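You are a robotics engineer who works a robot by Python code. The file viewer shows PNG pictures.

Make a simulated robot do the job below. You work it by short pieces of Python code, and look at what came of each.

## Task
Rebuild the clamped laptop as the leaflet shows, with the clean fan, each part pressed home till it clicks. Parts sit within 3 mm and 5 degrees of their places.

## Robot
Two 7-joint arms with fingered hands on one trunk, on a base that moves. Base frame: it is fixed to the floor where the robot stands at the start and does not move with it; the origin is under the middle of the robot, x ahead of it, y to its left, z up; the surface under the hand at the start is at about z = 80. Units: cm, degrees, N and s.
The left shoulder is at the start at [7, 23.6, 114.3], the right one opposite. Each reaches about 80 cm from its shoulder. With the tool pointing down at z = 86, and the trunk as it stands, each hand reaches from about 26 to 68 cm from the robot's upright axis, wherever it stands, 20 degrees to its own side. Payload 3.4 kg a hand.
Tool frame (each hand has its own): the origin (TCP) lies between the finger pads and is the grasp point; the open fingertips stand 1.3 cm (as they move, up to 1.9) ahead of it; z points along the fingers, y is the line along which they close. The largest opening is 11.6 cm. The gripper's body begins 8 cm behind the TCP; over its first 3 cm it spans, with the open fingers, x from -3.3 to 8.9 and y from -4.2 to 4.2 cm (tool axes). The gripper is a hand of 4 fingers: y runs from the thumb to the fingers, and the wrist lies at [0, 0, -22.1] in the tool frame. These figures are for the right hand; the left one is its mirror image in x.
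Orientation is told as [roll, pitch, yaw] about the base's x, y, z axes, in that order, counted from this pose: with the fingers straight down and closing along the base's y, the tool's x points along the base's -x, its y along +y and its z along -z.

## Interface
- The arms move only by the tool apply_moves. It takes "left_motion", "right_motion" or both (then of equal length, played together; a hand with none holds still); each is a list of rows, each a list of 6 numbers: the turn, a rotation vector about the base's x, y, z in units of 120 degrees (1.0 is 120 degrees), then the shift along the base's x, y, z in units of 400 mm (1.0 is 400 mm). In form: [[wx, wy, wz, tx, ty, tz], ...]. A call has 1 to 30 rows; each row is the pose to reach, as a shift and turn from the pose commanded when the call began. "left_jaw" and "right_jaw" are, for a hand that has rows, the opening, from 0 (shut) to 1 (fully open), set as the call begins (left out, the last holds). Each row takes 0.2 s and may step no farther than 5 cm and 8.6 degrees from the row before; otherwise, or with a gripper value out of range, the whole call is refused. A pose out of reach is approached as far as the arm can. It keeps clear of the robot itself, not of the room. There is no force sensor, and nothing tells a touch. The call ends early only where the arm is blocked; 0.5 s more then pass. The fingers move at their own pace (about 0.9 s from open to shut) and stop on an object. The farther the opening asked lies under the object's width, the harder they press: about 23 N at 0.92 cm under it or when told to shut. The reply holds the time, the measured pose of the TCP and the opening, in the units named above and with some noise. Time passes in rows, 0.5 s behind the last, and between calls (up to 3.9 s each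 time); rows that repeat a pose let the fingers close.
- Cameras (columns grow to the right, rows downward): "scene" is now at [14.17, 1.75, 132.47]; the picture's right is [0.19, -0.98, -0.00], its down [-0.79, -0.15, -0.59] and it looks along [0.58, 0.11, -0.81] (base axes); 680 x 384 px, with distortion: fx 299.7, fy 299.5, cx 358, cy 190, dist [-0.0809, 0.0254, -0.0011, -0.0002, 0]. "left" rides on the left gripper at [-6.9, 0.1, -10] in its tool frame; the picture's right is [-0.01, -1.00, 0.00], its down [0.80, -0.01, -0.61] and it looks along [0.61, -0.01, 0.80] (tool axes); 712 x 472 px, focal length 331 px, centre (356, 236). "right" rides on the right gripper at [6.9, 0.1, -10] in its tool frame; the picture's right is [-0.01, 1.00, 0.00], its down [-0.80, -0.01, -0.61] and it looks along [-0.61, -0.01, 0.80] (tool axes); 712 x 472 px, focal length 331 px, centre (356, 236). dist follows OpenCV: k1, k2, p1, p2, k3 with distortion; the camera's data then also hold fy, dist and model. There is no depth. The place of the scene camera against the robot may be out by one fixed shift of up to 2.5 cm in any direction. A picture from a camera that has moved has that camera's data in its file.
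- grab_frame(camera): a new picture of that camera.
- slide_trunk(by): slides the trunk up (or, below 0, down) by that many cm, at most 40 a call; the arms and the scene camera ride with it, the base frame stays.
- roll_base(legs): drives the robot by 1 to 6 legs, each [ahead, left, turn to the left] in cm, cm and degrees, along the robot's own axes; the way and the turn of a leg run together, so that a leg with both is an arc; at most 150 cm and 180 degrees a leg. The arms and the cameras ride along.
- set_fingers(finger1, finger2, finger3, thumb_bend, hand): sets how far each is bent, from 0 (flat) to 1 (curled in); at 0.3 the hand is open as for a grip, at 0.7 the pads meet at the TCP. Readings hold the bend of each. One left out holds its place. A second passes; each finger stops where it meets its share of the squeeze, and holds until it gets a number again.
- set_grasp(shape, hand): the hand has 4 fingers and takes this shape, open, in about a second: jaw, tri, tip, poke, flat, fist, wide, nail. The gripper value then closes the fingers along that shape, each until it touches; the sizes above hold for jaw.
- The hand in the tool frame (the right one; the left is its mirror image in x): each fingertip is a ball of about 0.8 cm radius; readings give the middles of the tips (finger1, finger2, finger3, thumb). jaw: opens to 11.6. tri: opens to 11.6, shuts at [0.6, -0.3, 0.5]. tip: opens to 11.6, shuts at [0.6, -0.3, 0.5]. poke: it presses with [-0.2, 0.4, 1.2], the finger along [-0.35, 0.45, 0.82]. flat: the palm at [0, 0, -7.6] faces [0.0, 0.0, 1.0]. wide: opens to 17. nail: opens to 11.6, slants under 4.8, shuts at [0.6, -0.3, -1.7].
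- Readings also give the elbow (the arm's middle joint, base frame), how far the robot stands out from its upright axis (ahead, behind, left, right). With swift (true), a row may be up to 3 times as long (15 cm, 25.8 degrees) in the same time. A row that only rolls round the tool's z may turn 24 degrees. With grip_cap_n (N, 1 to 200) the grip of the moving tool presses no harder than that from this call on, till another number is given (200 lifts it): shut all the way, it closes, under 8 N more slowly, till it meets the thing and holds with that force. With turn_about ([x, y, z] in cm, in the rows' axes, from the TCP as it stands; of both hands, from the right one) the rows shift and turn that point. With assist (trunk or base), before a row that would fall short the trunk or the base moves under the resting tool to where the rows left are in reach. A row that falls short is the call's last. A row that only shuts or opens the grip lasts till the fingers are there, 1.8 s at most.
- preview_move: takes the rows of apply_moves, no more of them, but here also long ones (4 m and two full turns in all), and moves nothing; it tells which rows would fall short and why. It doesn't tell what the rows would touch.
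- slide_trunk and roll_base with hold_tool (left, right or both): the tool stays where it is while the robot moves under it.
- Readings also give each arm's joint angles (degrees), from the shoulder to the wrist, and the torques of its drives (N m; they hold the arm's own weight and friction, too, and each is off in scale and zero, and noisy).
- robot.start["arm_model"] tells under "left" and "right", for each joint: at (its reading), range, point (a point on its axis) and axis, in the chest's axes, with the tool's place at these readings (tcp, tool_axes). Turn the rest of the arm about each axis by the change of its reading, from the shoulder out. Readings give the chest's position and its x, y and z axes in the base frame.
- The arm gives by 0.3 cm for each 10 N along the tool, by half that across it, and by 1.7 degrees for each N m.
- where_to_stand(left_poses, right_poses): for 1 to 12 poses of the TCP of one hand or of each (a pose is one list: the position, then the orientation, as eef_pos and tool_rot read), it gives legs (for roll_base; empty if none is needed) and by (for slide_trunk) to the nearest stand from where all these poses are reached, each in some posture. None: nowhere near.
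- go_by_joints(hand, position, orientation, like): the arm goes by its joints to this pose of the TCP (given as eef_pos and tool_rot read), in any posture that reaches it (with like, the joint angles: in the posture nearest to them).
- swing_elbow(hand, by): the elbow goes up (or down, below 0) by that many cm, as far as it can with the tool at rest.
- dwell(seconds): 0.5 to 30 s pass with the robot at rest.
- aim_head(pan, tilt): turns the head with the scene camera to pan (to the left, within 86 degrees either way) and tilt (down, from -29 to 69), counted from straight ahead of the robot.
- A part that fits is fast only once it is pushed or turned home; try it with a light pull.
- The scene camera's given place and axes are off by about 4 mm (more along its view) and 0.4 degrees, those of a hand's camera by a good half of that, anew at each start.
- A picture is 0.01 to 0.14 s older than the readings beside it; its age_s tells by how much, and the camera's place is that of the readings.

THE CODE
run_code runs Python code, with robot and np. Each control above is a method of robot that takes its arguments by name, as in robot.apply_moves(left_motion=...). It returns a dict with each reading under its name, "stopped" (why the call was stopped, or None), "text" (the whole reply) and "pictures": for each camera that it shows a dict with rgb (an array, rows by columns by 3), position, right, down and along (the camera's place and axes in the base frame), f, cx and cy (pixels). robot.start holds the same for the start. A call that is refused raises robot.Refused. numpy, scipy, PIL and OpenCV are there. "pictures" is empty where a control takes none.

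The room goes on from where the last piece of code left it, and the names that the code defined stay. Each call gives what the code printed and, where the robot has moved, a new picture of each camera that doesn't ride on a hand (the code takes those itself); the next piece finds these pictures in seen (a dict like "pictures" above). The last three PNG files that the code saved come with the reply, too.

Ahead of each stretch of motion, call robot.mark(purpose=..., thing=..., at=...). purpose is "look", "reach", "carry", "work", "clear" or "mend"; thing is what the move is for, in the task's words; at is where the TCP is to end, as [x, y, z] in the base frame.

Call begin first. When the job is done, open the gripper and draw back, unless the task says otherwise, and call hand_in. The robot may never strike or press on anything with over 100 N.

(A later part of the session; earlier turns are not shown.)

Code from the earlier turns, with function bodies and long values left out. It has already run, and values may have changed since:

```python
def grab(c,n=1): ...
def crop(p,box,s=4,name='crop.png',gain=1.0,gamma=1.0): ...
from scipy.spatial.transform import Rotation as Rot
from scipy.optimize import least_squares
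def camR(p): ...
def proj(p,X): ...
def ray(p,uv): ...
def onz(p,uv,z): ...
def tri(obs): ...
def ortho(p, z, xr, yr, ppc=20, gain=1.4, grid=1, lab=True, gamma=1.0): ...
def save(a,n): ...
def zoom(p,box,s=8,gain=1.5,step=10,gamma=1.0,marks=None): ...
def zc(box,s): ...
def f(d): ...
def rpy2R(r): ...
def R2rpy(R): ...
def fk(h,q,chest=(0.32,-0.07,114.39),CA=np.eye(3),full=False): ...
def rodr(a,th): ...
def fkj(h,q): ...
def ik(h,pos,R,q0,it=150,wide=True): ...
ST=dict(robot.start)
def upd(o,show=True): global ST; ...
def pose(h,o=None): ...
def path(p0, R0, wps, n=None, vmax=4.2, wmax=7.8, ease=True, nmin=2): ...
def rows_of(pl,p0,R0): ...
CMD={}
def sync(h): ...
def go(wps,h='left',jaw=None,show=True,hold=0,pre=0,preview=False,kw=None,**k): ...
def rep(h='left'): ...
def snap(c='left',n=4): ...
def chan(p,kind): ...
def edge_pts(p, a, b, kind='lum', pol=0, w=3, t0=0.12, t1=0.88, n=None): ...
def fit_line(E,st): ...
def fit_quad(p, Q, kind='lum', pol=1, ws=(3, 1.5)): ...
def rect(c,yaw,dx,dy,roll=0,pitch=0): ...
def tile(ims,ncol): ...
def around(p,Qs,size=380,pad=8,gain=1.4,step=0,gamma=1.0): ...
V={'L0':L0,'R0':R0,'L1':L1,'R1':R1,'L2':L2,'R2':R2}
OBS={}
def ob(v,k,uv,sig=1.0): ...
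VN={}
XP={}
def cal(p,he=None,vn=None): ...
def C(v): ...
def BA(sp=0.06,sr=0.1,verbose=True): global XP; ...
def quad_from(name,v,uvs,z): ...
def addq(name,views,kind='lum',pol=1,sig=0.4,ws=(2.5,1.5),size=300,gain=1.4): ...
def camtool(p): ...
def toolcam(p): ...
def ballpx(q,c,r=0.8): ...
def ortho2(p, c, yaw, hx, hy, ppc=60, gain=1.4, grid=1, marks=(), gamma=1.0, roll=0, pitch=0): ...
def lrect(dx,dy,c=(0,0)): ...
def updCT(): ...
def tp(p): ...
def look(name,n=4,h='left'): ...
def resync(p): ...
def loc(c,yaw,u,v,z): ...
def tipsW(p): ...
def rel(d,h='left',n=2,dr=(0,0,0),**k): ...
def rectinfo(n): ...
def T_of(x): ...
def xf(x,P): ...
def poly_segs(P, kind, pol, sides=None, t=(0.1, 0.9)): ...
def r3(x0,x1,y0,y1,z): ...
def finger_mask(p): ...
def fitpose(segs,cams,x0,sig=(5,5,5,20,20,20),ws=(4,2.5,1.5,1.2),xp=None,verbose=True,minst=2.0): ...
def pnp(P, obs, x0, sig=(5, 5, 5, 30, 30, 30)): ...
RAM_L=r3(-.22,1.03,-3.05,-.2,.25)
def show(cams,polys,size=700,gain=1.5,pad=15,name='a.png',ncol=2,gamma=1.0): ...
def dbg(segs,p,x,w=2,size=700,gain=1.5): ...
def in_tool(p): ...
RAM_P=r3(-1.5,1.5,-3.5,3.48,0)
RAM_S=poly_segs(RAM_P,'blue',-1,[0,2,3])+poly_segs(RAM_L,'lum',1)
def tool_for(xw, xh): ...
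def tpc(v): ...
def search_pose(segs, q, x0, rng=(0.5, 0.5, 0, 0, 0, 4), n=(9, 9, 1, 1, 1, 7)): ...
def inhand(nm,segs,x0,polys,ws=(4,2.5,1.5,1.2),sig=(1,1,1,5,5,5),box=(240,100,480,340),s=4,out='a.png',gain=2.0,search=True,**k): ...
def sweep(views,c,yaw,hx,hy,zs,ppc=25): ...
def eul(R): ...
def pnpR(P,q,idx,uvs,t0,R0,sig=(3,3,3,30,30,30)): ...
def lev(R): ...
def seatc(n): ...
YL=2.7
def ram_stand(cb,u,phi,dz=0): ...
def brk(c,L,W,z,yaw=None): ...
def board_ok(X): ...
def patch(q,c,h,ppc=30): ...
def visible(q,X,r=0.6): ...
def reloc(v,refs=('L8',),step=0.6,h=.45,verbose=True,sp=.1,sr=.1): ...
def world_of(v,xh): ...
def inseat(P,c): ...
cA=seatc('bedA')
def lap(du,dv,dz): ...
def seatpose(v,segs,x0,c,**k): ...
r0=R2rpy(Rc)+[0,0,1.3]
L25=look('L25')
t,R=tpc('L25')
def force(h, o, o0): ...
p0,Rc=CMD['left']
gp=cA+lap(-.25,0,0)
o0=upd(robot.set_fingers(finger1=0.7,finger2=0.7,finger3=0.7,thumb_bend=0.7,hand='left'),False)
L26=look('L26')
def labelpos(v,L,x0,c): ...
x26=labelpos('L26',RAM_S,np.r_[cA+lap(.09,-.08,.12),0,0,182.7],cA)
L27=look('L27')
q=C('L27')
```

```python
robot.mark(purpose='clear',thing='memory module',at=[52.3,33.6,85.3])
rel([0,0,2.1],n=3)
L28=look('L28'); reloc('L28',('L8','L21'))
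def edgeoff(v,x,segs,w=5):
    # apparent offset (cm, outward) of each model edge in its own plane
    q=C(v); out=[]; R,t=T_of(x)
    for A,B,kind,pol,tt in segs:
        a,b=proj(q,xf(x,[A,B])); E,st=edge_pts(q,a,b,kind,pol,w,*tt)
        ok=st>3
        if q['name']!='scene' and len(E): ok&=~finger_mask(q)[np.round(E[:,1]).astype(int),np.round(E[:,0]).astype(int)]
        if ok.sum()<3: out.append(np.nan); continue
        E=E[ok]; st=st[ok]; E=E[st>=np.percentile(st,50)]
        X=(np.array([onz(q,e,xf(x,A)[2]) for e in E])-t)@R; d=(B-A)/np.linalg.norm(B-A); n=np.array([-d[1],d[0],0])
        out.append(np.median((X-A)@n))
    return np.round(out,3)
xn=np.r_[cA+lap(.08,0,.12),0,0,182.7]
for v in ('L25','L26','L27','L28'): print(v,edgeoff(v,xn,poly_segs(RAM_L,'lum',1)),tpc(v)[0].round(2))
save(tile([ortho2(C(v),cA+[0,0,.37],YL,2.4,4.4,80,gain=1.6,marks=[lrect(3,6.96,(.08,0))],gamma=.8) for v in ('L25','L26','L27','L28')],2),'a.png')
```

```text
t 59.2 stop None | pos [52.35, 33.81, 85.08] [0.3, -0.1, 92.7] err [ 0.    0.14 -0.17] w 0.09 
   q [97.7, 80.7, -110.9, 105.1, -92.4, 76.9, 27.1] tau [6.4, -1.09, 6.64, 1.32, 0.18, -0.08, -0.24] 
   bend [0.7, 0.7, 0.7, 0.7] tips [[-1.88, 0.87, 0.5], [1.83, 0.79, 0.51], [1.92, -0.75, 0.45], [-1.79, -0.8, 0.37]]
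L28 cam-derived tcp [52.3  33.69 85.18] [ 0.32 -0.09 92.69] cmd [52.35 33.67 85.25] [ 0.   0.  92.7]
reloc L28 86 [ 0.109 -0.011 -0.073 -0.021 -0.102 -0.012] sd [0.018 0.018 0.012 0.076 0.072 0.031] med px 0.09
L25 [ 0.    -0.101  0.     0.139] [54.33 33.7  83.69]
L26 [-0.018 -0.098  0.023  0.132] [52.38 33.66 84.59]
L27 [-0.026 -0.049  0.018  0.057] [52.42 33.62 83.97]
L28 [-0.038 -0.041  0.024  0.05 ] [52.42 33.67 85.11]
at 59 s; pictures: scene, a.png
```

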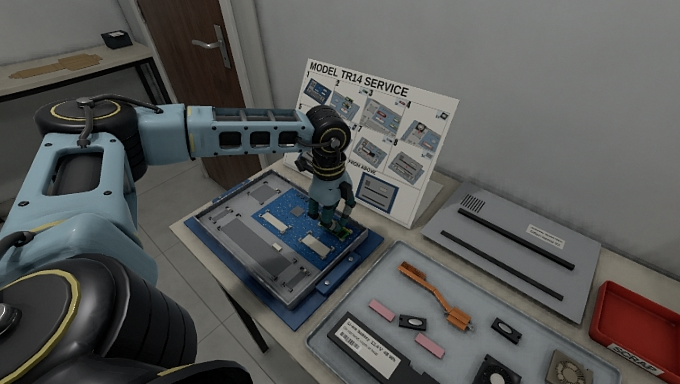

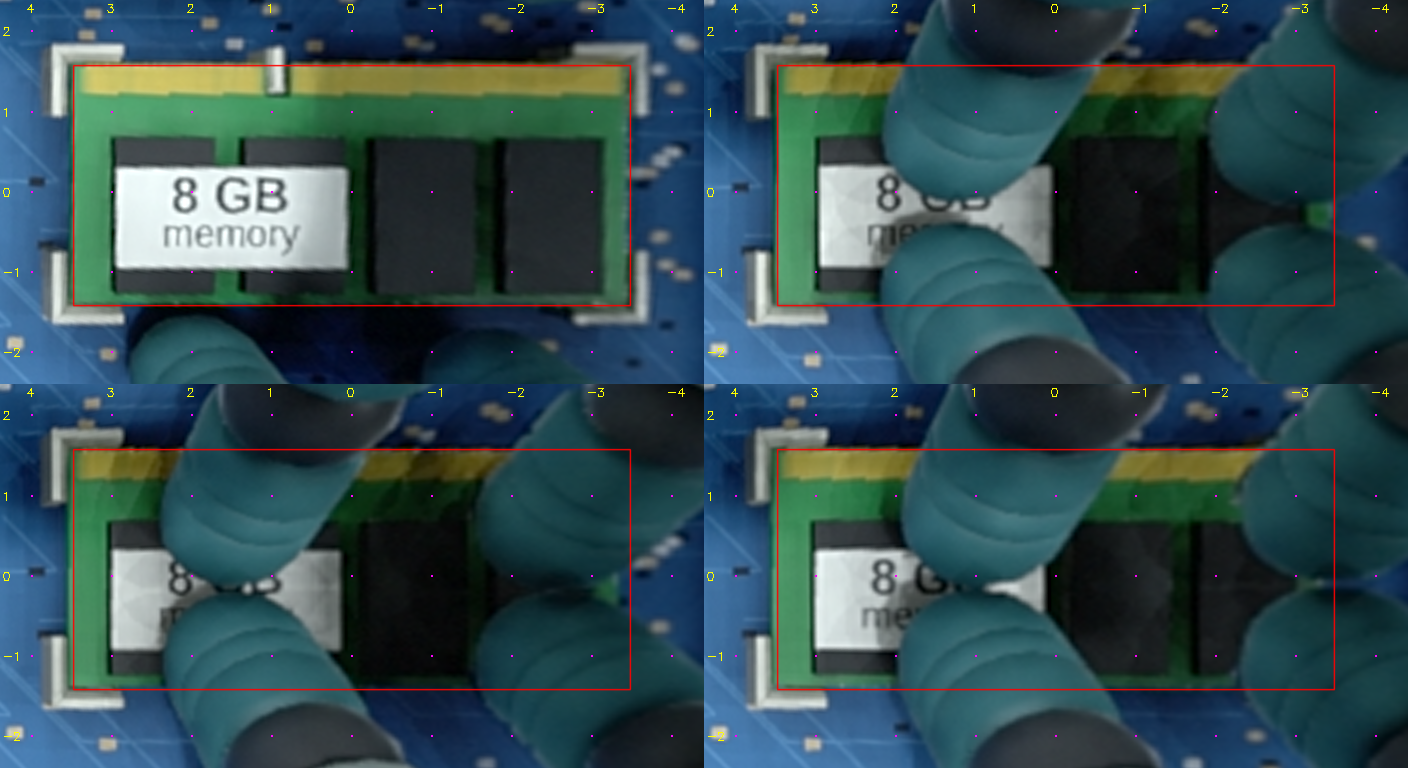

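```python
V['R29']=snap('right',6)
x2=pnp(RAM_L,[(C(v),i,OBS[(v,f'r2l{j}')][0]) for v in ('L2','R2','R4') for i,j in ((1,0),(2,1),(3,2),(0,3))],[37.2,-18,81,-3,-12,20])
x2=fitpose(RAM_S,[C('L2'),C('R4'),C('R2')],x2,ws=(1.5,1.2),sig=(.3,.3,.3,2,2,2))
print(xf(x2,RAM_P).round(2))
save(tile([around(C(v),[proj(C(v),xf(x2,P)) for P in (RAM_P,RAM_L)],700,30,1.6,step=10) for v in ('L2','R4','R29','L0')],2),'a.png')
save(tile([ortho2(C(v),[36.5,-13,z],YL,5,11.5,60,gain=1.5) for v,z in (('L2',81.0),('R4',81.0),('S0',81.0))],1),'b.png')
```

```text
pnp [ 37.35 -18.08  80.97  -3.19 -10.86  20.16] rms 0.19
pose [ 37.321 -18.086  80.894  -4.482 -11.442  20.715] sd [0.006 0.009 0.011 0.163 0.354 0.209] n 281 rms 0.64
[[ 37.52 -14.3   80.92]
 [ 39.88 -20.85  81.46]
 [ 37.13 -21.89  80.86]
 [ 34.77 -15.34  80.33]]
at 59 s; pictures: a.png, b.png
```

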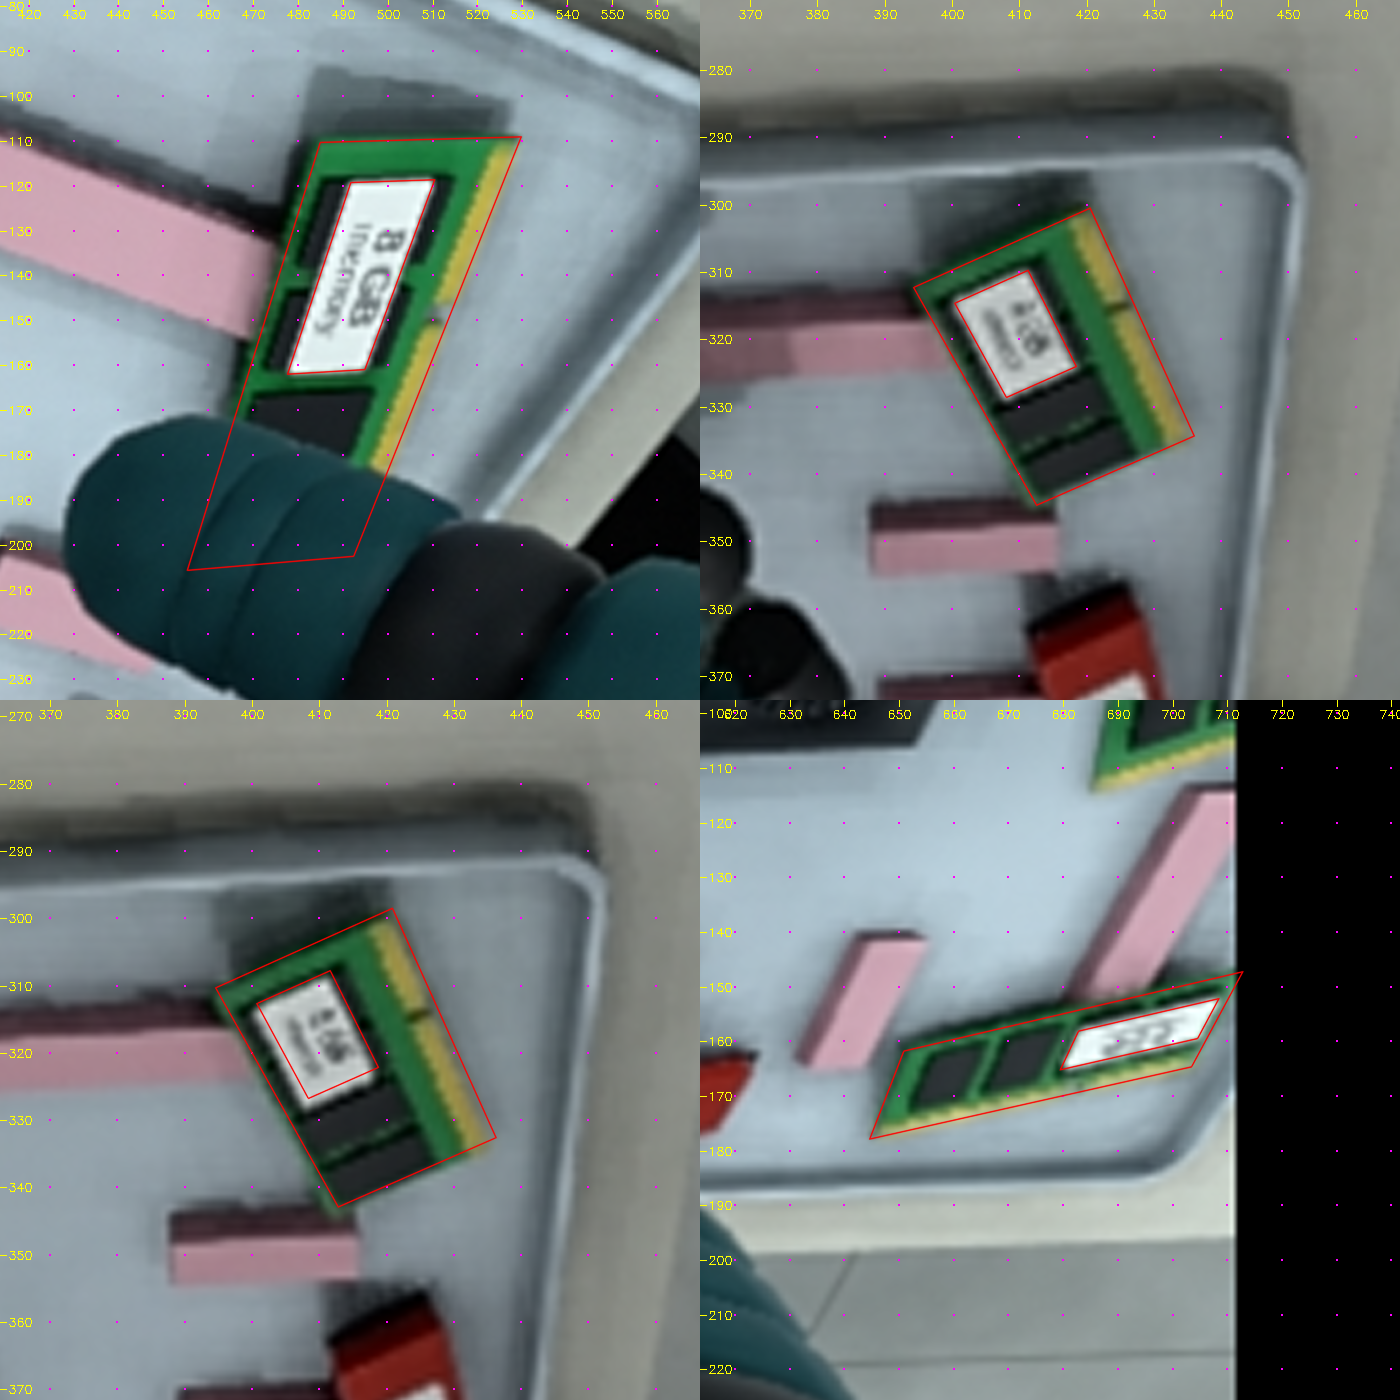

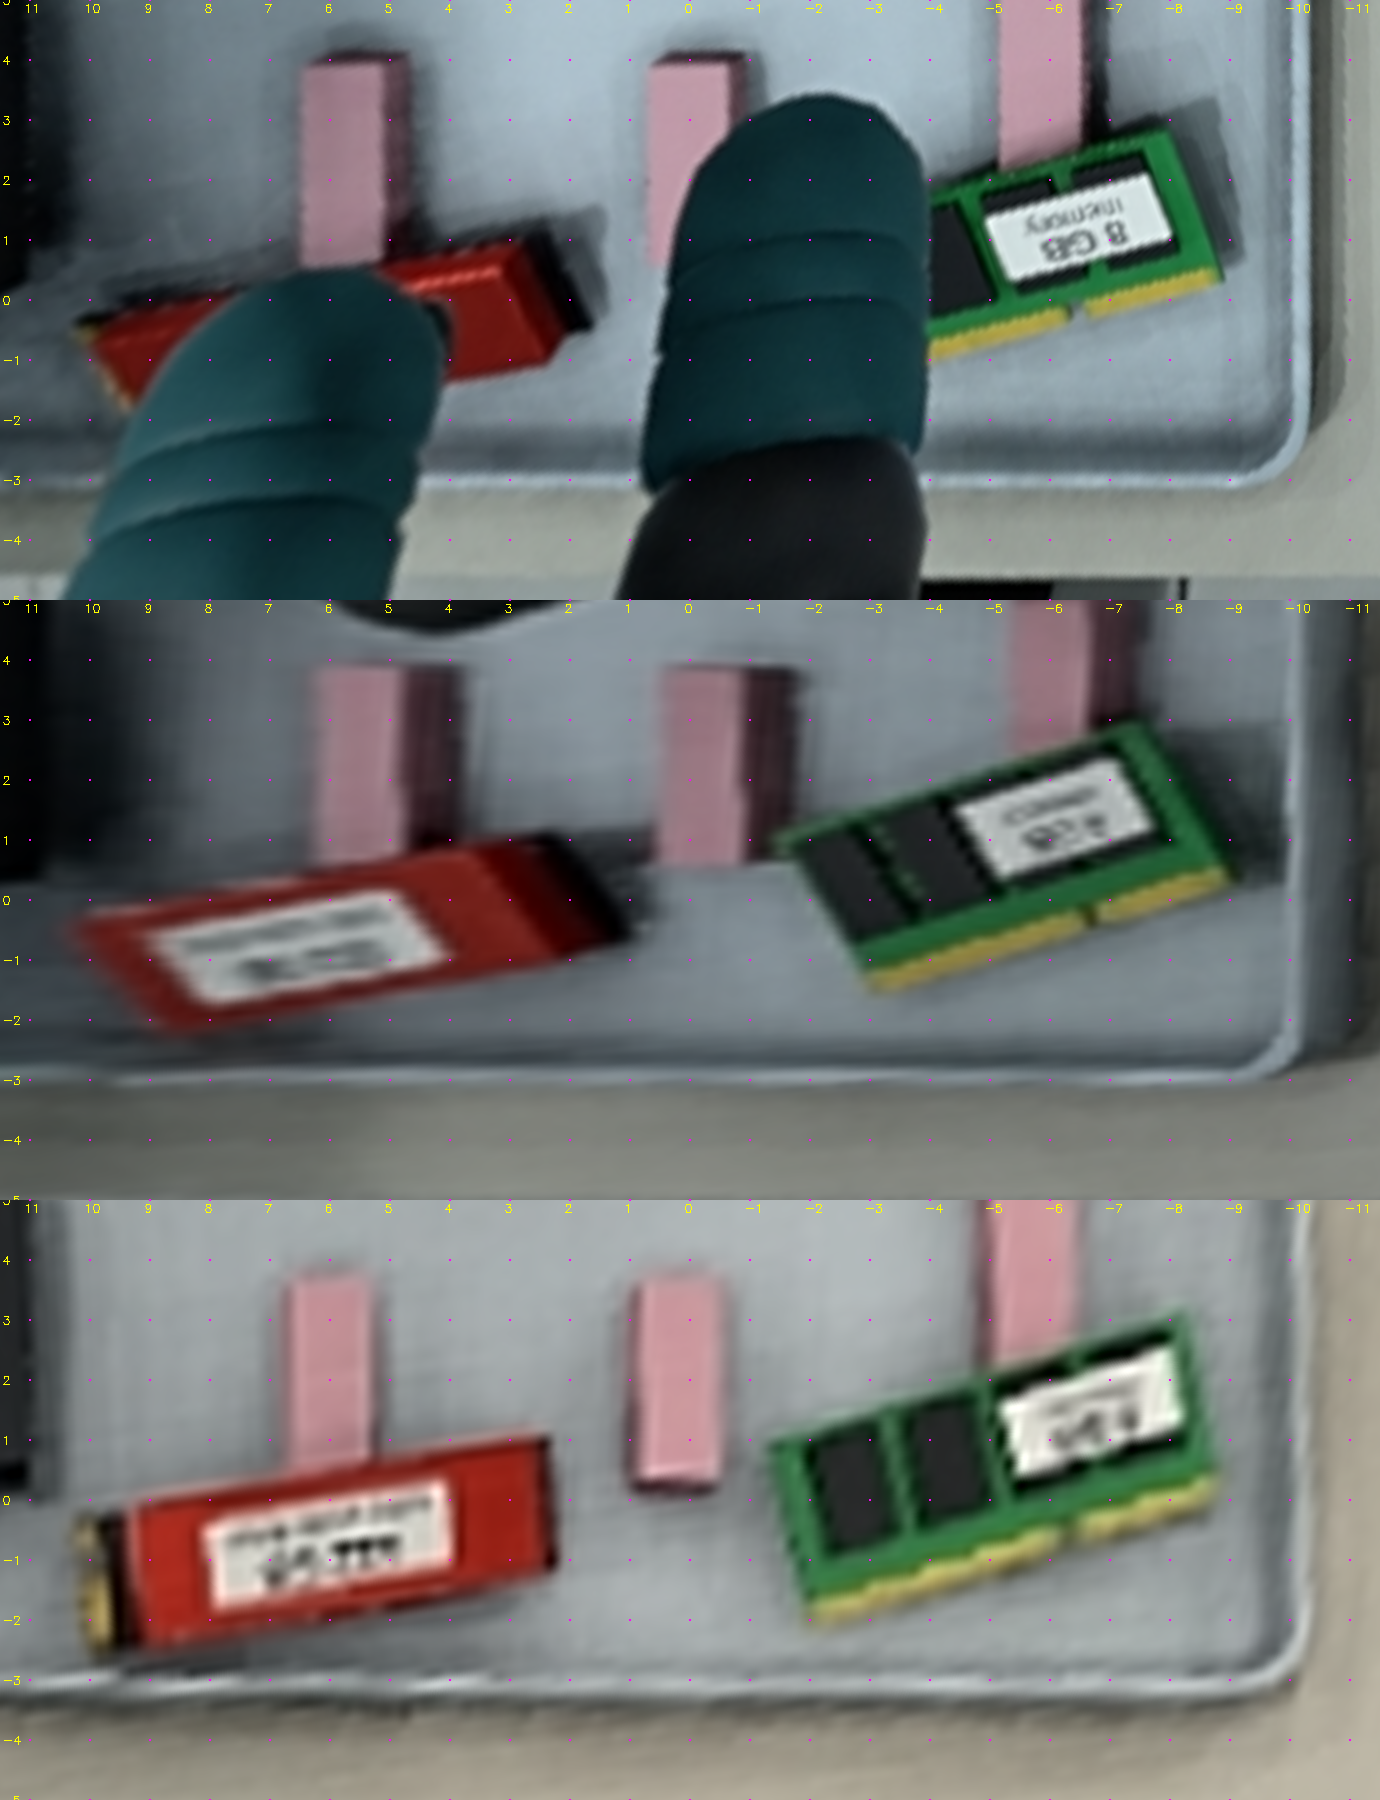

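```python
def ram2_grasp(x,v0=-0.3,zb=0.70,tilt=(-2.3,-6.5)):
    Rl=Rot.from_euler('xyz',[tilt[0],tilt[1],x[5]],degrees=True).as_matrix()@Rot.from_euler('z',-90,degrees=True).as_matrix()
    b=xf(x,[-1.75,v0+1.9,zb]); g=b-Rl@np.array([-1.9,-2.0,1.72])
    Rw,tw=T_of(x); xh=np.r_[Rl.T@(tw-g),eul(Rl.T@Rw)]
    return g,eul(Rl),xh
x2=np.array([37.33,-18.08,80.93,-4.0,-11.2,20.5])
g,gr,xh=ram2_grasp(x2); print(g,gr,xh)
CMD['left']=tpc('L28')
robot.mark(purpose='reach',thing='second memory module',at=list(g))
up=lev(rpy2R(gr))[:,2]
wp=[([51.5,28,89],[0,0,75]),([44,3,90],[0,0,-5]),(g+4.5*up+[0,.6,0],gr)]
go(wp,preview=True)
go(wp,jaw=0.31); print(ST['left_shape'])
L30=look('L30'); R30=look('R30',6,'right')
save(zoom(L30,(160,20,560,340),3.6,gain=1.6,step=20),'a.png')
```

```text
[ 37.76371719 -18.26221216  79.76020087] [  6.50519575  -2.2852074  -69.76050554] [-0.27410409 -0.20781252  1.21302216 -1.69224827 -4.69620515 89.81095705]
21 every row is in reach
left fingertips at the last pose, as now bent (base frame): [[38.5, -19.1, 84.0], [37.2, -15.6, 83.8], [35.7, -16.1, 83.7], [37.0, -19.6, 83.9]]
t 64.6 stop None | pos [36.84, -17.63, 84.2] [6.4, -2.3, -69.6] err [-0.38  0.04 -0.03] w 3.59 
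   q [94.3, -8.7, -107.0, 106.7, -97.3, 74.8, -42.7] tau [7.59, 1.41, 6.17, 1.69, 0.02, -0.22, -0.26] 
   bend [0.61, 0.61, 0.61, 0.48] tips [[-1.92, 2.55, -1.68], [1.92, 2.55, -1.65], [1.91, -2.58, -1.62], [-1.87, -2.53, -1.71]]
nail
L30 cam-derived tcp [ 36.84 -17.68  84.22] [  6.28  -2.21 -69.54] cmd [ 37.22 -17.67  84.23] [  6.51  -2.29 -69.76]
R30 cam-derived tcp [ 42.94 -41.    93.98] [-0.02 -0.08 87.92] cmd [ 43. -41.  94.] [ 0.  0. 88.]
at 65 s; pictures: scene, a.png
```

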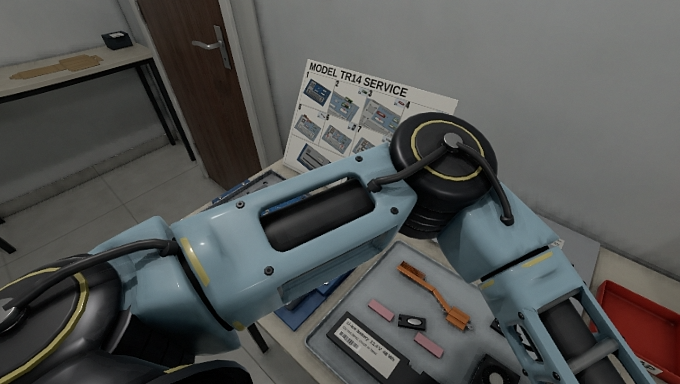

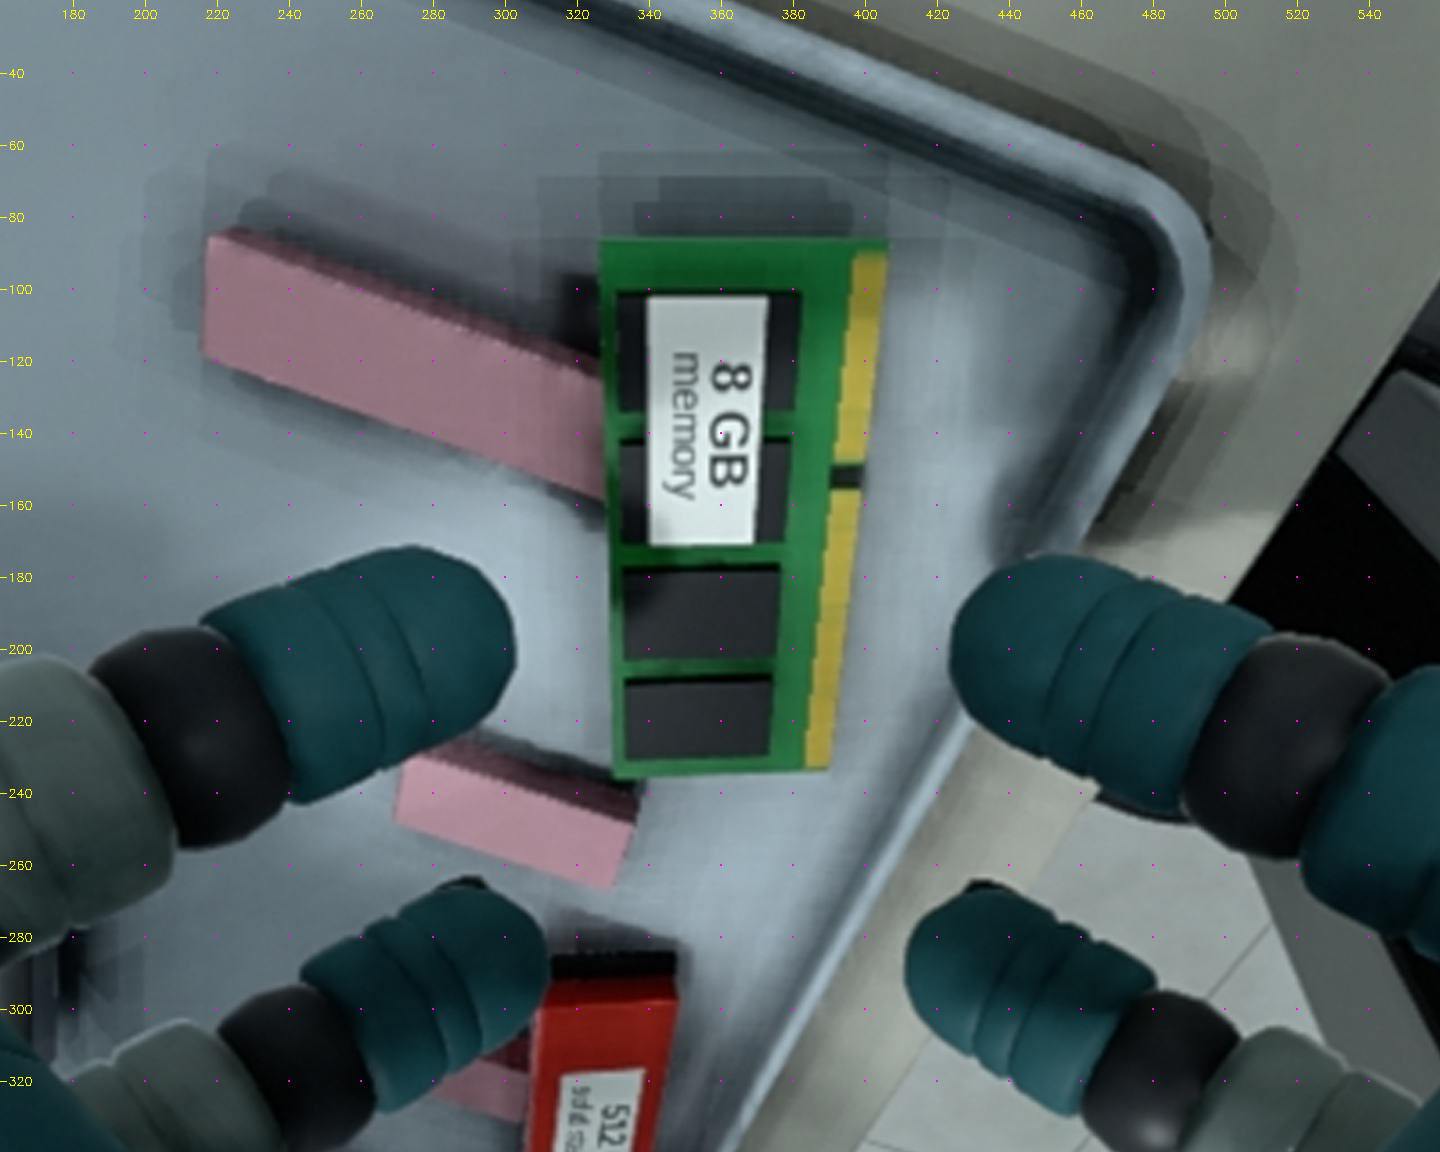

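```python
addq('r2l',['L30'],ws=(6,2.5,1.5))
VNK={v:VN[v].copy() for v in VN}
def pose_view(v,names,sp=.1,sr=.08):
    P=np.array([XP[k] for k in names]); U=np.array([OBS[(v,k)][0] for k in names])
    res=least_squares(lambda x:np.r_[(proj(cal(V[v],None,x),P)-U).ravel()/1.0,x/np.array([sp]*3+[sr]*3)],np.zeros(6)); VN[v]=res.x; print(v,res.x.round(2),res.fun[:-6].round(1))
pose_view('L30',[f'r2l{i}' for i in range(4)])
x2b=fitpose(RAM_S,[C('L30'),C('L2')],x2,ws=(2,1.5,1.2),sig=(.2,.2,.1,1,1,1)); print(xf(x2b,RAM_P).round(2))
x2c=fitpose(RAM_S,[C('L30')],x2,ws=(2,1.5,1.2),sig=(.2,.2,.1,.3,.3,1)); print(xf(x2c,RAM_P).round(2))
x2u=np.r_[x2c[:3],(x2b[3:]+x2[3:])/2]
g,gr,xh=ram2_grasp(x2u); print(g,gr,xh)
CMD['left']=tpc('L30'); o0=ST
go([(g+1.8*up,gr),(g,gr)],vmax=1.2); print('force',force('left',ST,o0))
L31=look('L31')
y=inhand('L31',RAM_S,xh,[RAM_P,RAM_L],sig=(1,1,1,1,1,3))
```

```text
L30 [ 0.07 -0.03  0.05 -0.   -0.01 -0.  ] [-0.9 -0.4  0.7 -0.1  0.5  0.3 -0.6  0.1]
pose [ 37.352 -18.077  80.955  -3.593 -11.659  20.024] sd [0.004 0.005 0.009 0.12  0.3   0.128] n 389 rms 0.4
[[ 37.58 -14.3   81.04]
 [ 39.89 -20.87  81.47]
 [ 37.13 -21.88  80.87]
 [ 34.82 -15.3   80.44]]
pose [ 37.35  -18.082  80.966  -3.726 -11.121  20.046] sd [0.004 0.011 0.026 0.189 0.266 0.14 ] n 269 rms 0.32
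[[ 37.58 -14.3   81.03]
 [ 39.89 -20.87  81.48]
 [ 37.12 -21.88  80.9 ]
 [ 34.82 -15.31  80.45]]
[ 37.7815233  -18.26881741  79.79462095] [  6.50519575  -2.2852074  -69.99853032] [-0.27614266 -0.20555593  1.21447275 -1.48787151 -4.92568794 89.80167471]
t 65.9 stop None | pos [38.08, -18.26, 79.92] [6.2, -2.2, -69.9] err [0.3  0.01 0.13] w 3.5 
   q [90.1, -10.8, -112.3, 101.2, -101.1, 70.7, -44.7] tau [5.74, 0.46, 4.31, 2.08, 0.25, -0.27, -0.27] 
   bend [0.61, 0.61, 0.62, 0.48] tips [[-1.83, 2.53, -1.7], [1.92, 2.55, -1.65], [1.9, -2.45, -1.78], [-1.87, -2.53, -1.71]]
force [1.2 0.1 6.4]
L31 cam-derived tcp [ 38.17 -18.14  79.94] [  6.28  -2.34 -69.97] cmd [ 37.78 -18.27  79.79] [  6.51  -2.29 -70.  ]
pose [-0.35  -0.473  1.039 -0.671 -6.315 89.247] sd [0.013 0.003 0.016 0.129 0.313 0.099] n 283 rms 0.27
L31 tips in part frame [[3.09, -2.14, 0.3], [3.05, 1.61, 0.3], [-1.9, 1.51, 0.97], [-1.94, -2.26, 0.86]]
at 66 s; pictures: scene, a.png
```

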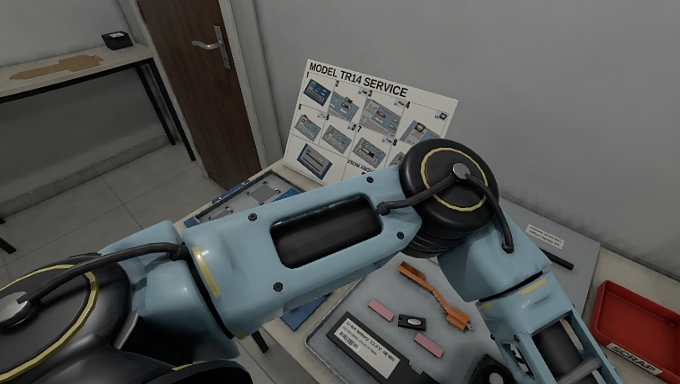

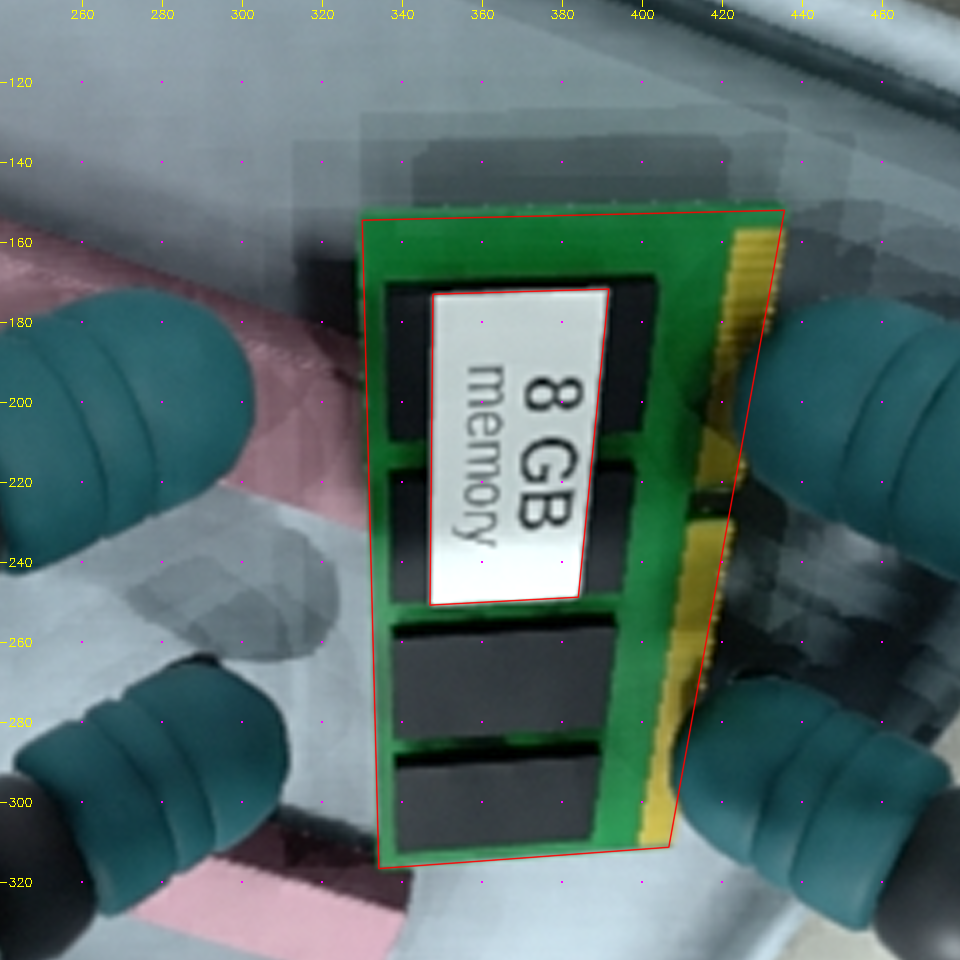

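```python
R31=look('R31',8,'right')
addq('r2l',['L31'],ws=(9,3,1.5)); pose_view('L31',[f'r2l{i}' for i in range(4)],.2,.08)
t,R=tpc('L31'); T=t+L31['tips']@R.T; print(t,T.round(2)); print('local',inseat(T,np.array([36.5,-13,0])).round(2))
print('in RAM frame',((T-x2u[:3])@T_of(x2u)[0]).round(2))
save(zoom(R31,(360,280,470,380),12,gain=2.6,step=10,marks=[ballpx(C('R31'),c) for c in T],gamma=.8),'a.png')
save(zoom(L31,(370,130,580,380),5,gain=3,step=10,gamma=.7),'b.png')
```

```text
R31 cam-derived tcp [ 42.93 -40.99  93.98] [-0.04 -0.07 87.92] cmd [ 43. -41.  94.] [ 0.  0. 88.]
L31 [-0.11 -0.1   0.08 -0.01  0.    0.01] [-1.3  0.2  0.8  0.3  0.8 -0.  -0.2 -0.6]
[ 38.05175792 -18.24684493  80.01536971] [[ 40.84 -19.09  82.06]
 [ 39.58 -15.56  81.85]
 [ 34.91 -17.31  81.44]
 [ 36.13 -20.87  81.51]]
local [[ 4.05 -6.29 82.06]
 [ 2.96 -2.71 81.85]
 [-1.79 -4.23 81.44]
 [-0.74 -7.85 81.51]]
in RAM frame [[ 3.08 -2.18  0.34]
 [ 3.08  1.57  0.39]
 [-1.89  1.51  0.97]
 [-1.96 -2.26  0.81]]
at 66 s; pictures: a.png, b.png
```

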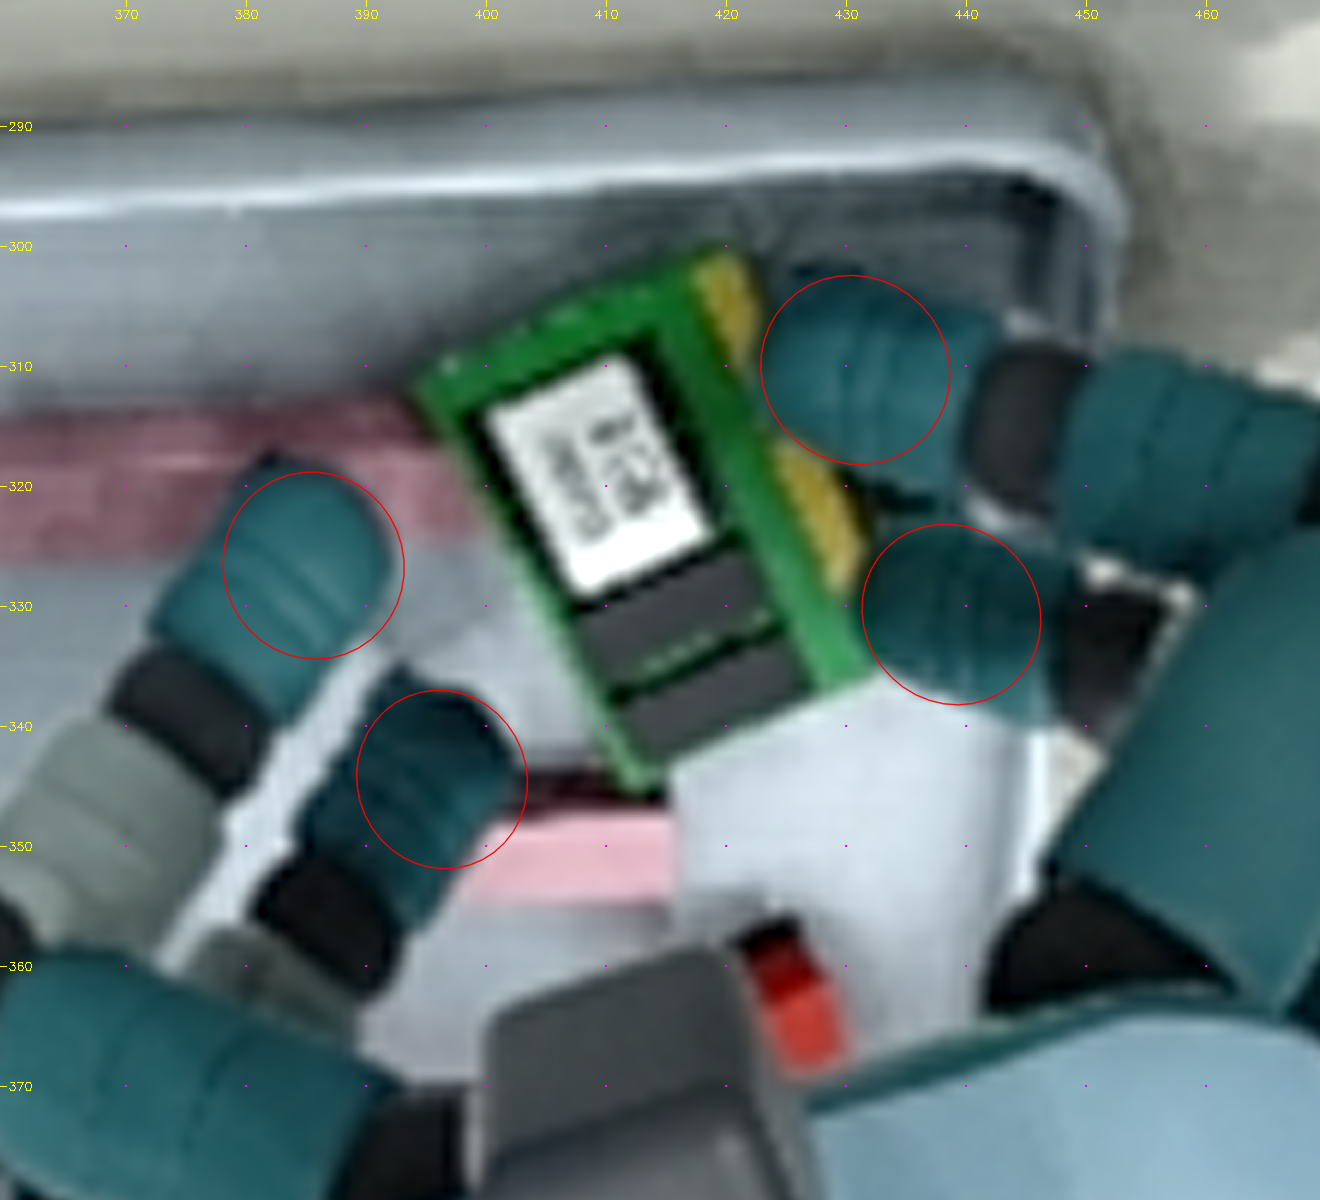

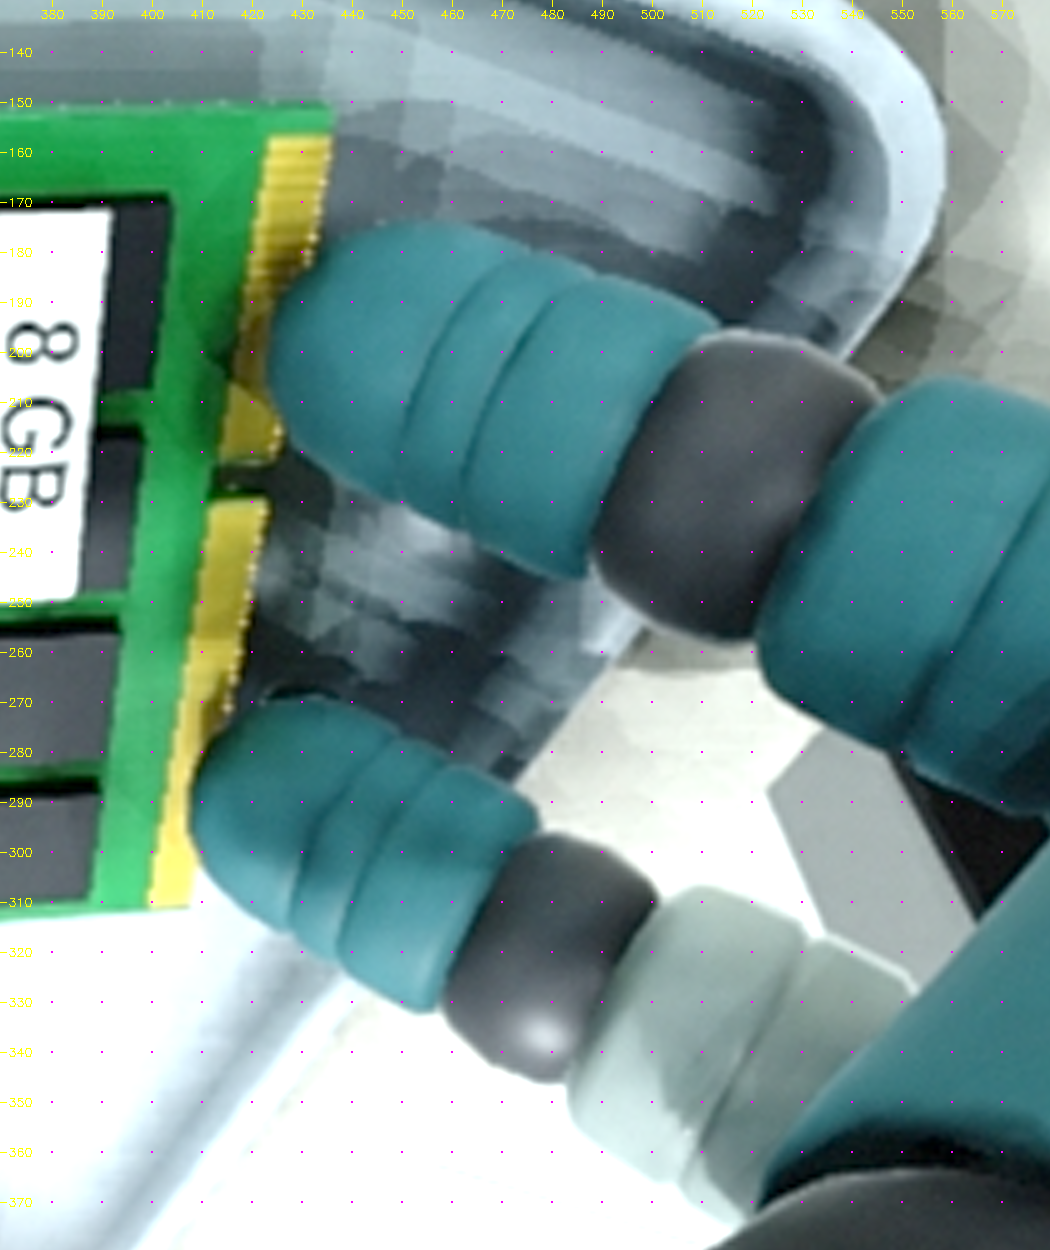

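```python
def turn_about(pl,dR,d=(0,0,0),h='left',**k):
    # turn the commanded pose by dR (level tool axes) about the level-frame point pl, and shift by d (base)
    p0,Rc=CMD[h]; Rl=lev(Rc); Rn=Rl@dR; pn=p0+Rl@np.array(pl)-Rn@np.array(pl)+np.array(d,float)
    return go([(pn,eul(Rn))],h=h,ease=False,**k)
turn_about([-1.9,-2.45,1.75],Rot.from_euler('xy',[3,2.3],degrees=True).as_matrix(),[0,0,-.08],n=2); print('force',force('left',ST,o0))
rel([0,0,0],n=4,jaw=0,kw=dict(grip_cap_n=5)); print('force',force('left',ST,o0))
L32=look('L32')
y=inhand('L32',RAM_S,[-.35,-.2,1.15,0,-3,90],[RAM_P,RAM_L],sig=(1,1,1,3,3,3),rng=(.5,.5,.2,0,6,4),n=(7,9,3,1,3,5))
```

```text
t 67.0 stop None | pos [38.04, -18.04, 79.96] [9.1, -0.1, -70.0] err [0.21 0.14 0.18] w 3.47 
   q [90.6, -13.7, -112.7, 99.2, -100.3, 73.6, -44.3] tau [5.72, -0.11, 3.92, 2.21, 0.5, -0.21, -0.17] 
   bend [0.61, 0.61, 0.63, 0.48] tips [[-1.83, 2.53, -1.7], [1.92, 2.55, -1.65], [1.9, -2.45, -1.78], [-1.87, -2.53, -1.71]]
force [ 2.  -0.7  6.8]
t 68.6 stop None | pos [37.96, -18.11, 79.87] [9.5, 0.0, -70.1] err [0.13 0.07 0.09] w 1.15 
   q [90.6, -14.0, -113.1, 99.3, -100.8, 73.6, -43.8] tau [7.5, 0.39, 6.02, 1.48, 0.02, 0.03, -0.24] 
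   bend [0.73, 0.73, 0.74, 0.48] tips [[-1.95, 1.28, -1.98], [1.93, 1.2, -2.04], [1.88, -1.07, -2.01], [-1.91, -1.19, -1.97]]
force [ 0.3 -0.2 -0.2]
L32 cam-derived tcp [ 38.09 -18.08  79.61] [  9.58  -0.07 -70.05] cmd [ 37.83 -18.18  79.78] [  9.5   -0.   -69.74]
pose [ -0.549  -0.307   1.586  -3.27  -14.844  88.228] sd [0.035 0.004 0.035 0.28  0.652 0.195] n 125 rms 0.53
L32 tips in part frame [[1.71, -2.44, -0.19], [1.53, 1.42, 0.15], [-0.67, 1.27, 0.69], [-0.68, -2.51, 0.43]]
at 69 s; pictures: scene, a.png
```

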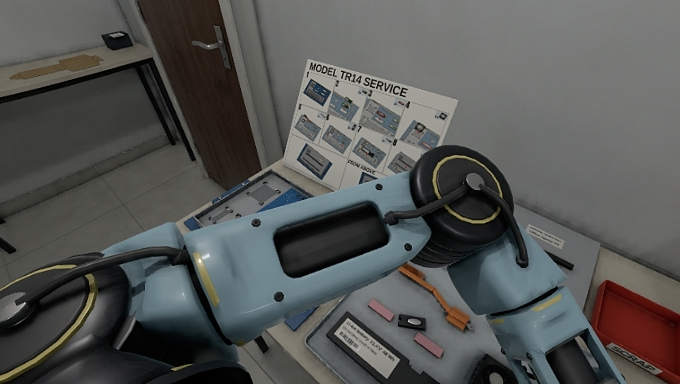

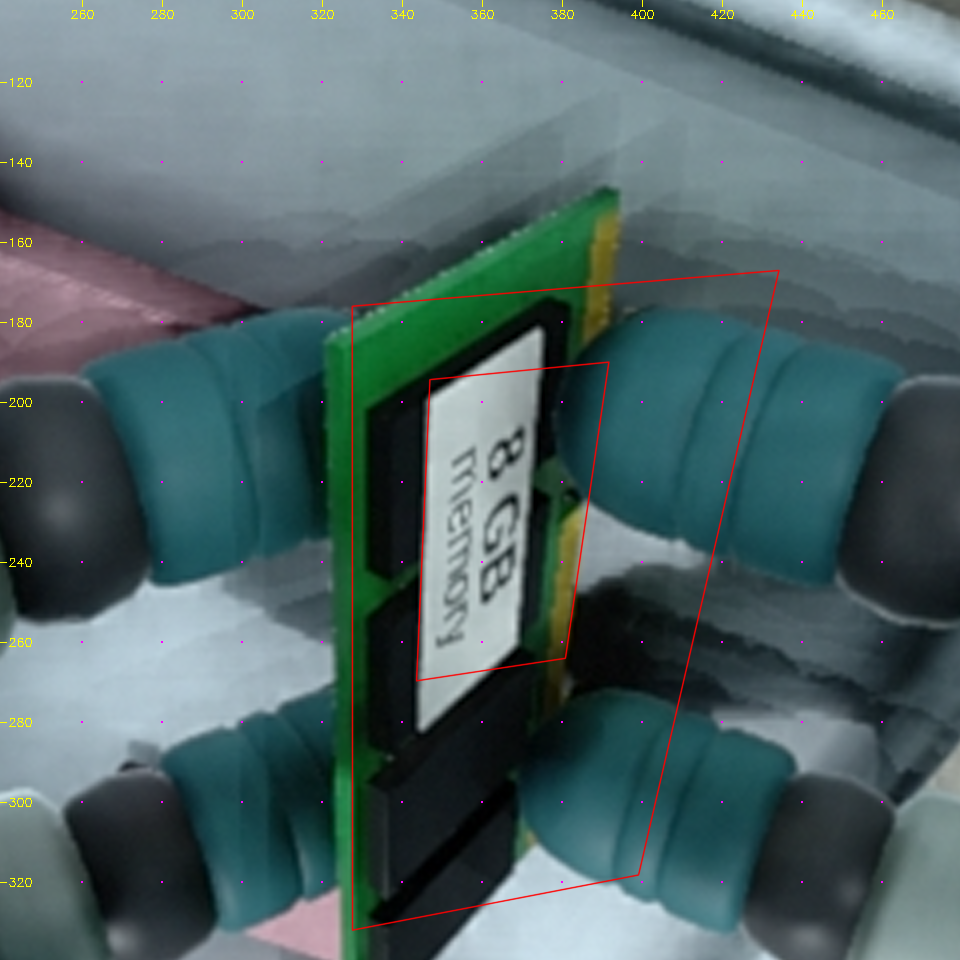

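```python
L33=look('L33',2); R33=look('R33',8,'right')
print(np.abs(L33['rgb']-L32['rgb']).mean())
save(zoom(L33,(240,120,480,400),4.4,2.4,20,gamma=.8),'a.png')
save(zoom(R33,(360,280,470,380),11,gain=2.6,step=10,gamma=.8),'b.png')
```

```text
L33 cam-derived tcp [ 38.09 -18.08  79.62] [  9.58  -0.07 -70.05] cmd [ 37.83 -18.18  79.78] [  9.5   -0.   -69.74]
R33 cam-derived tcp [ 42.91 -41.01  93.99] [-0.04 -0.07 87.91] cmd [ 43. -41.  94.] [ 0.  0. 88.]
1.0205921
at 69 s; pictures: a.png, b.png
```

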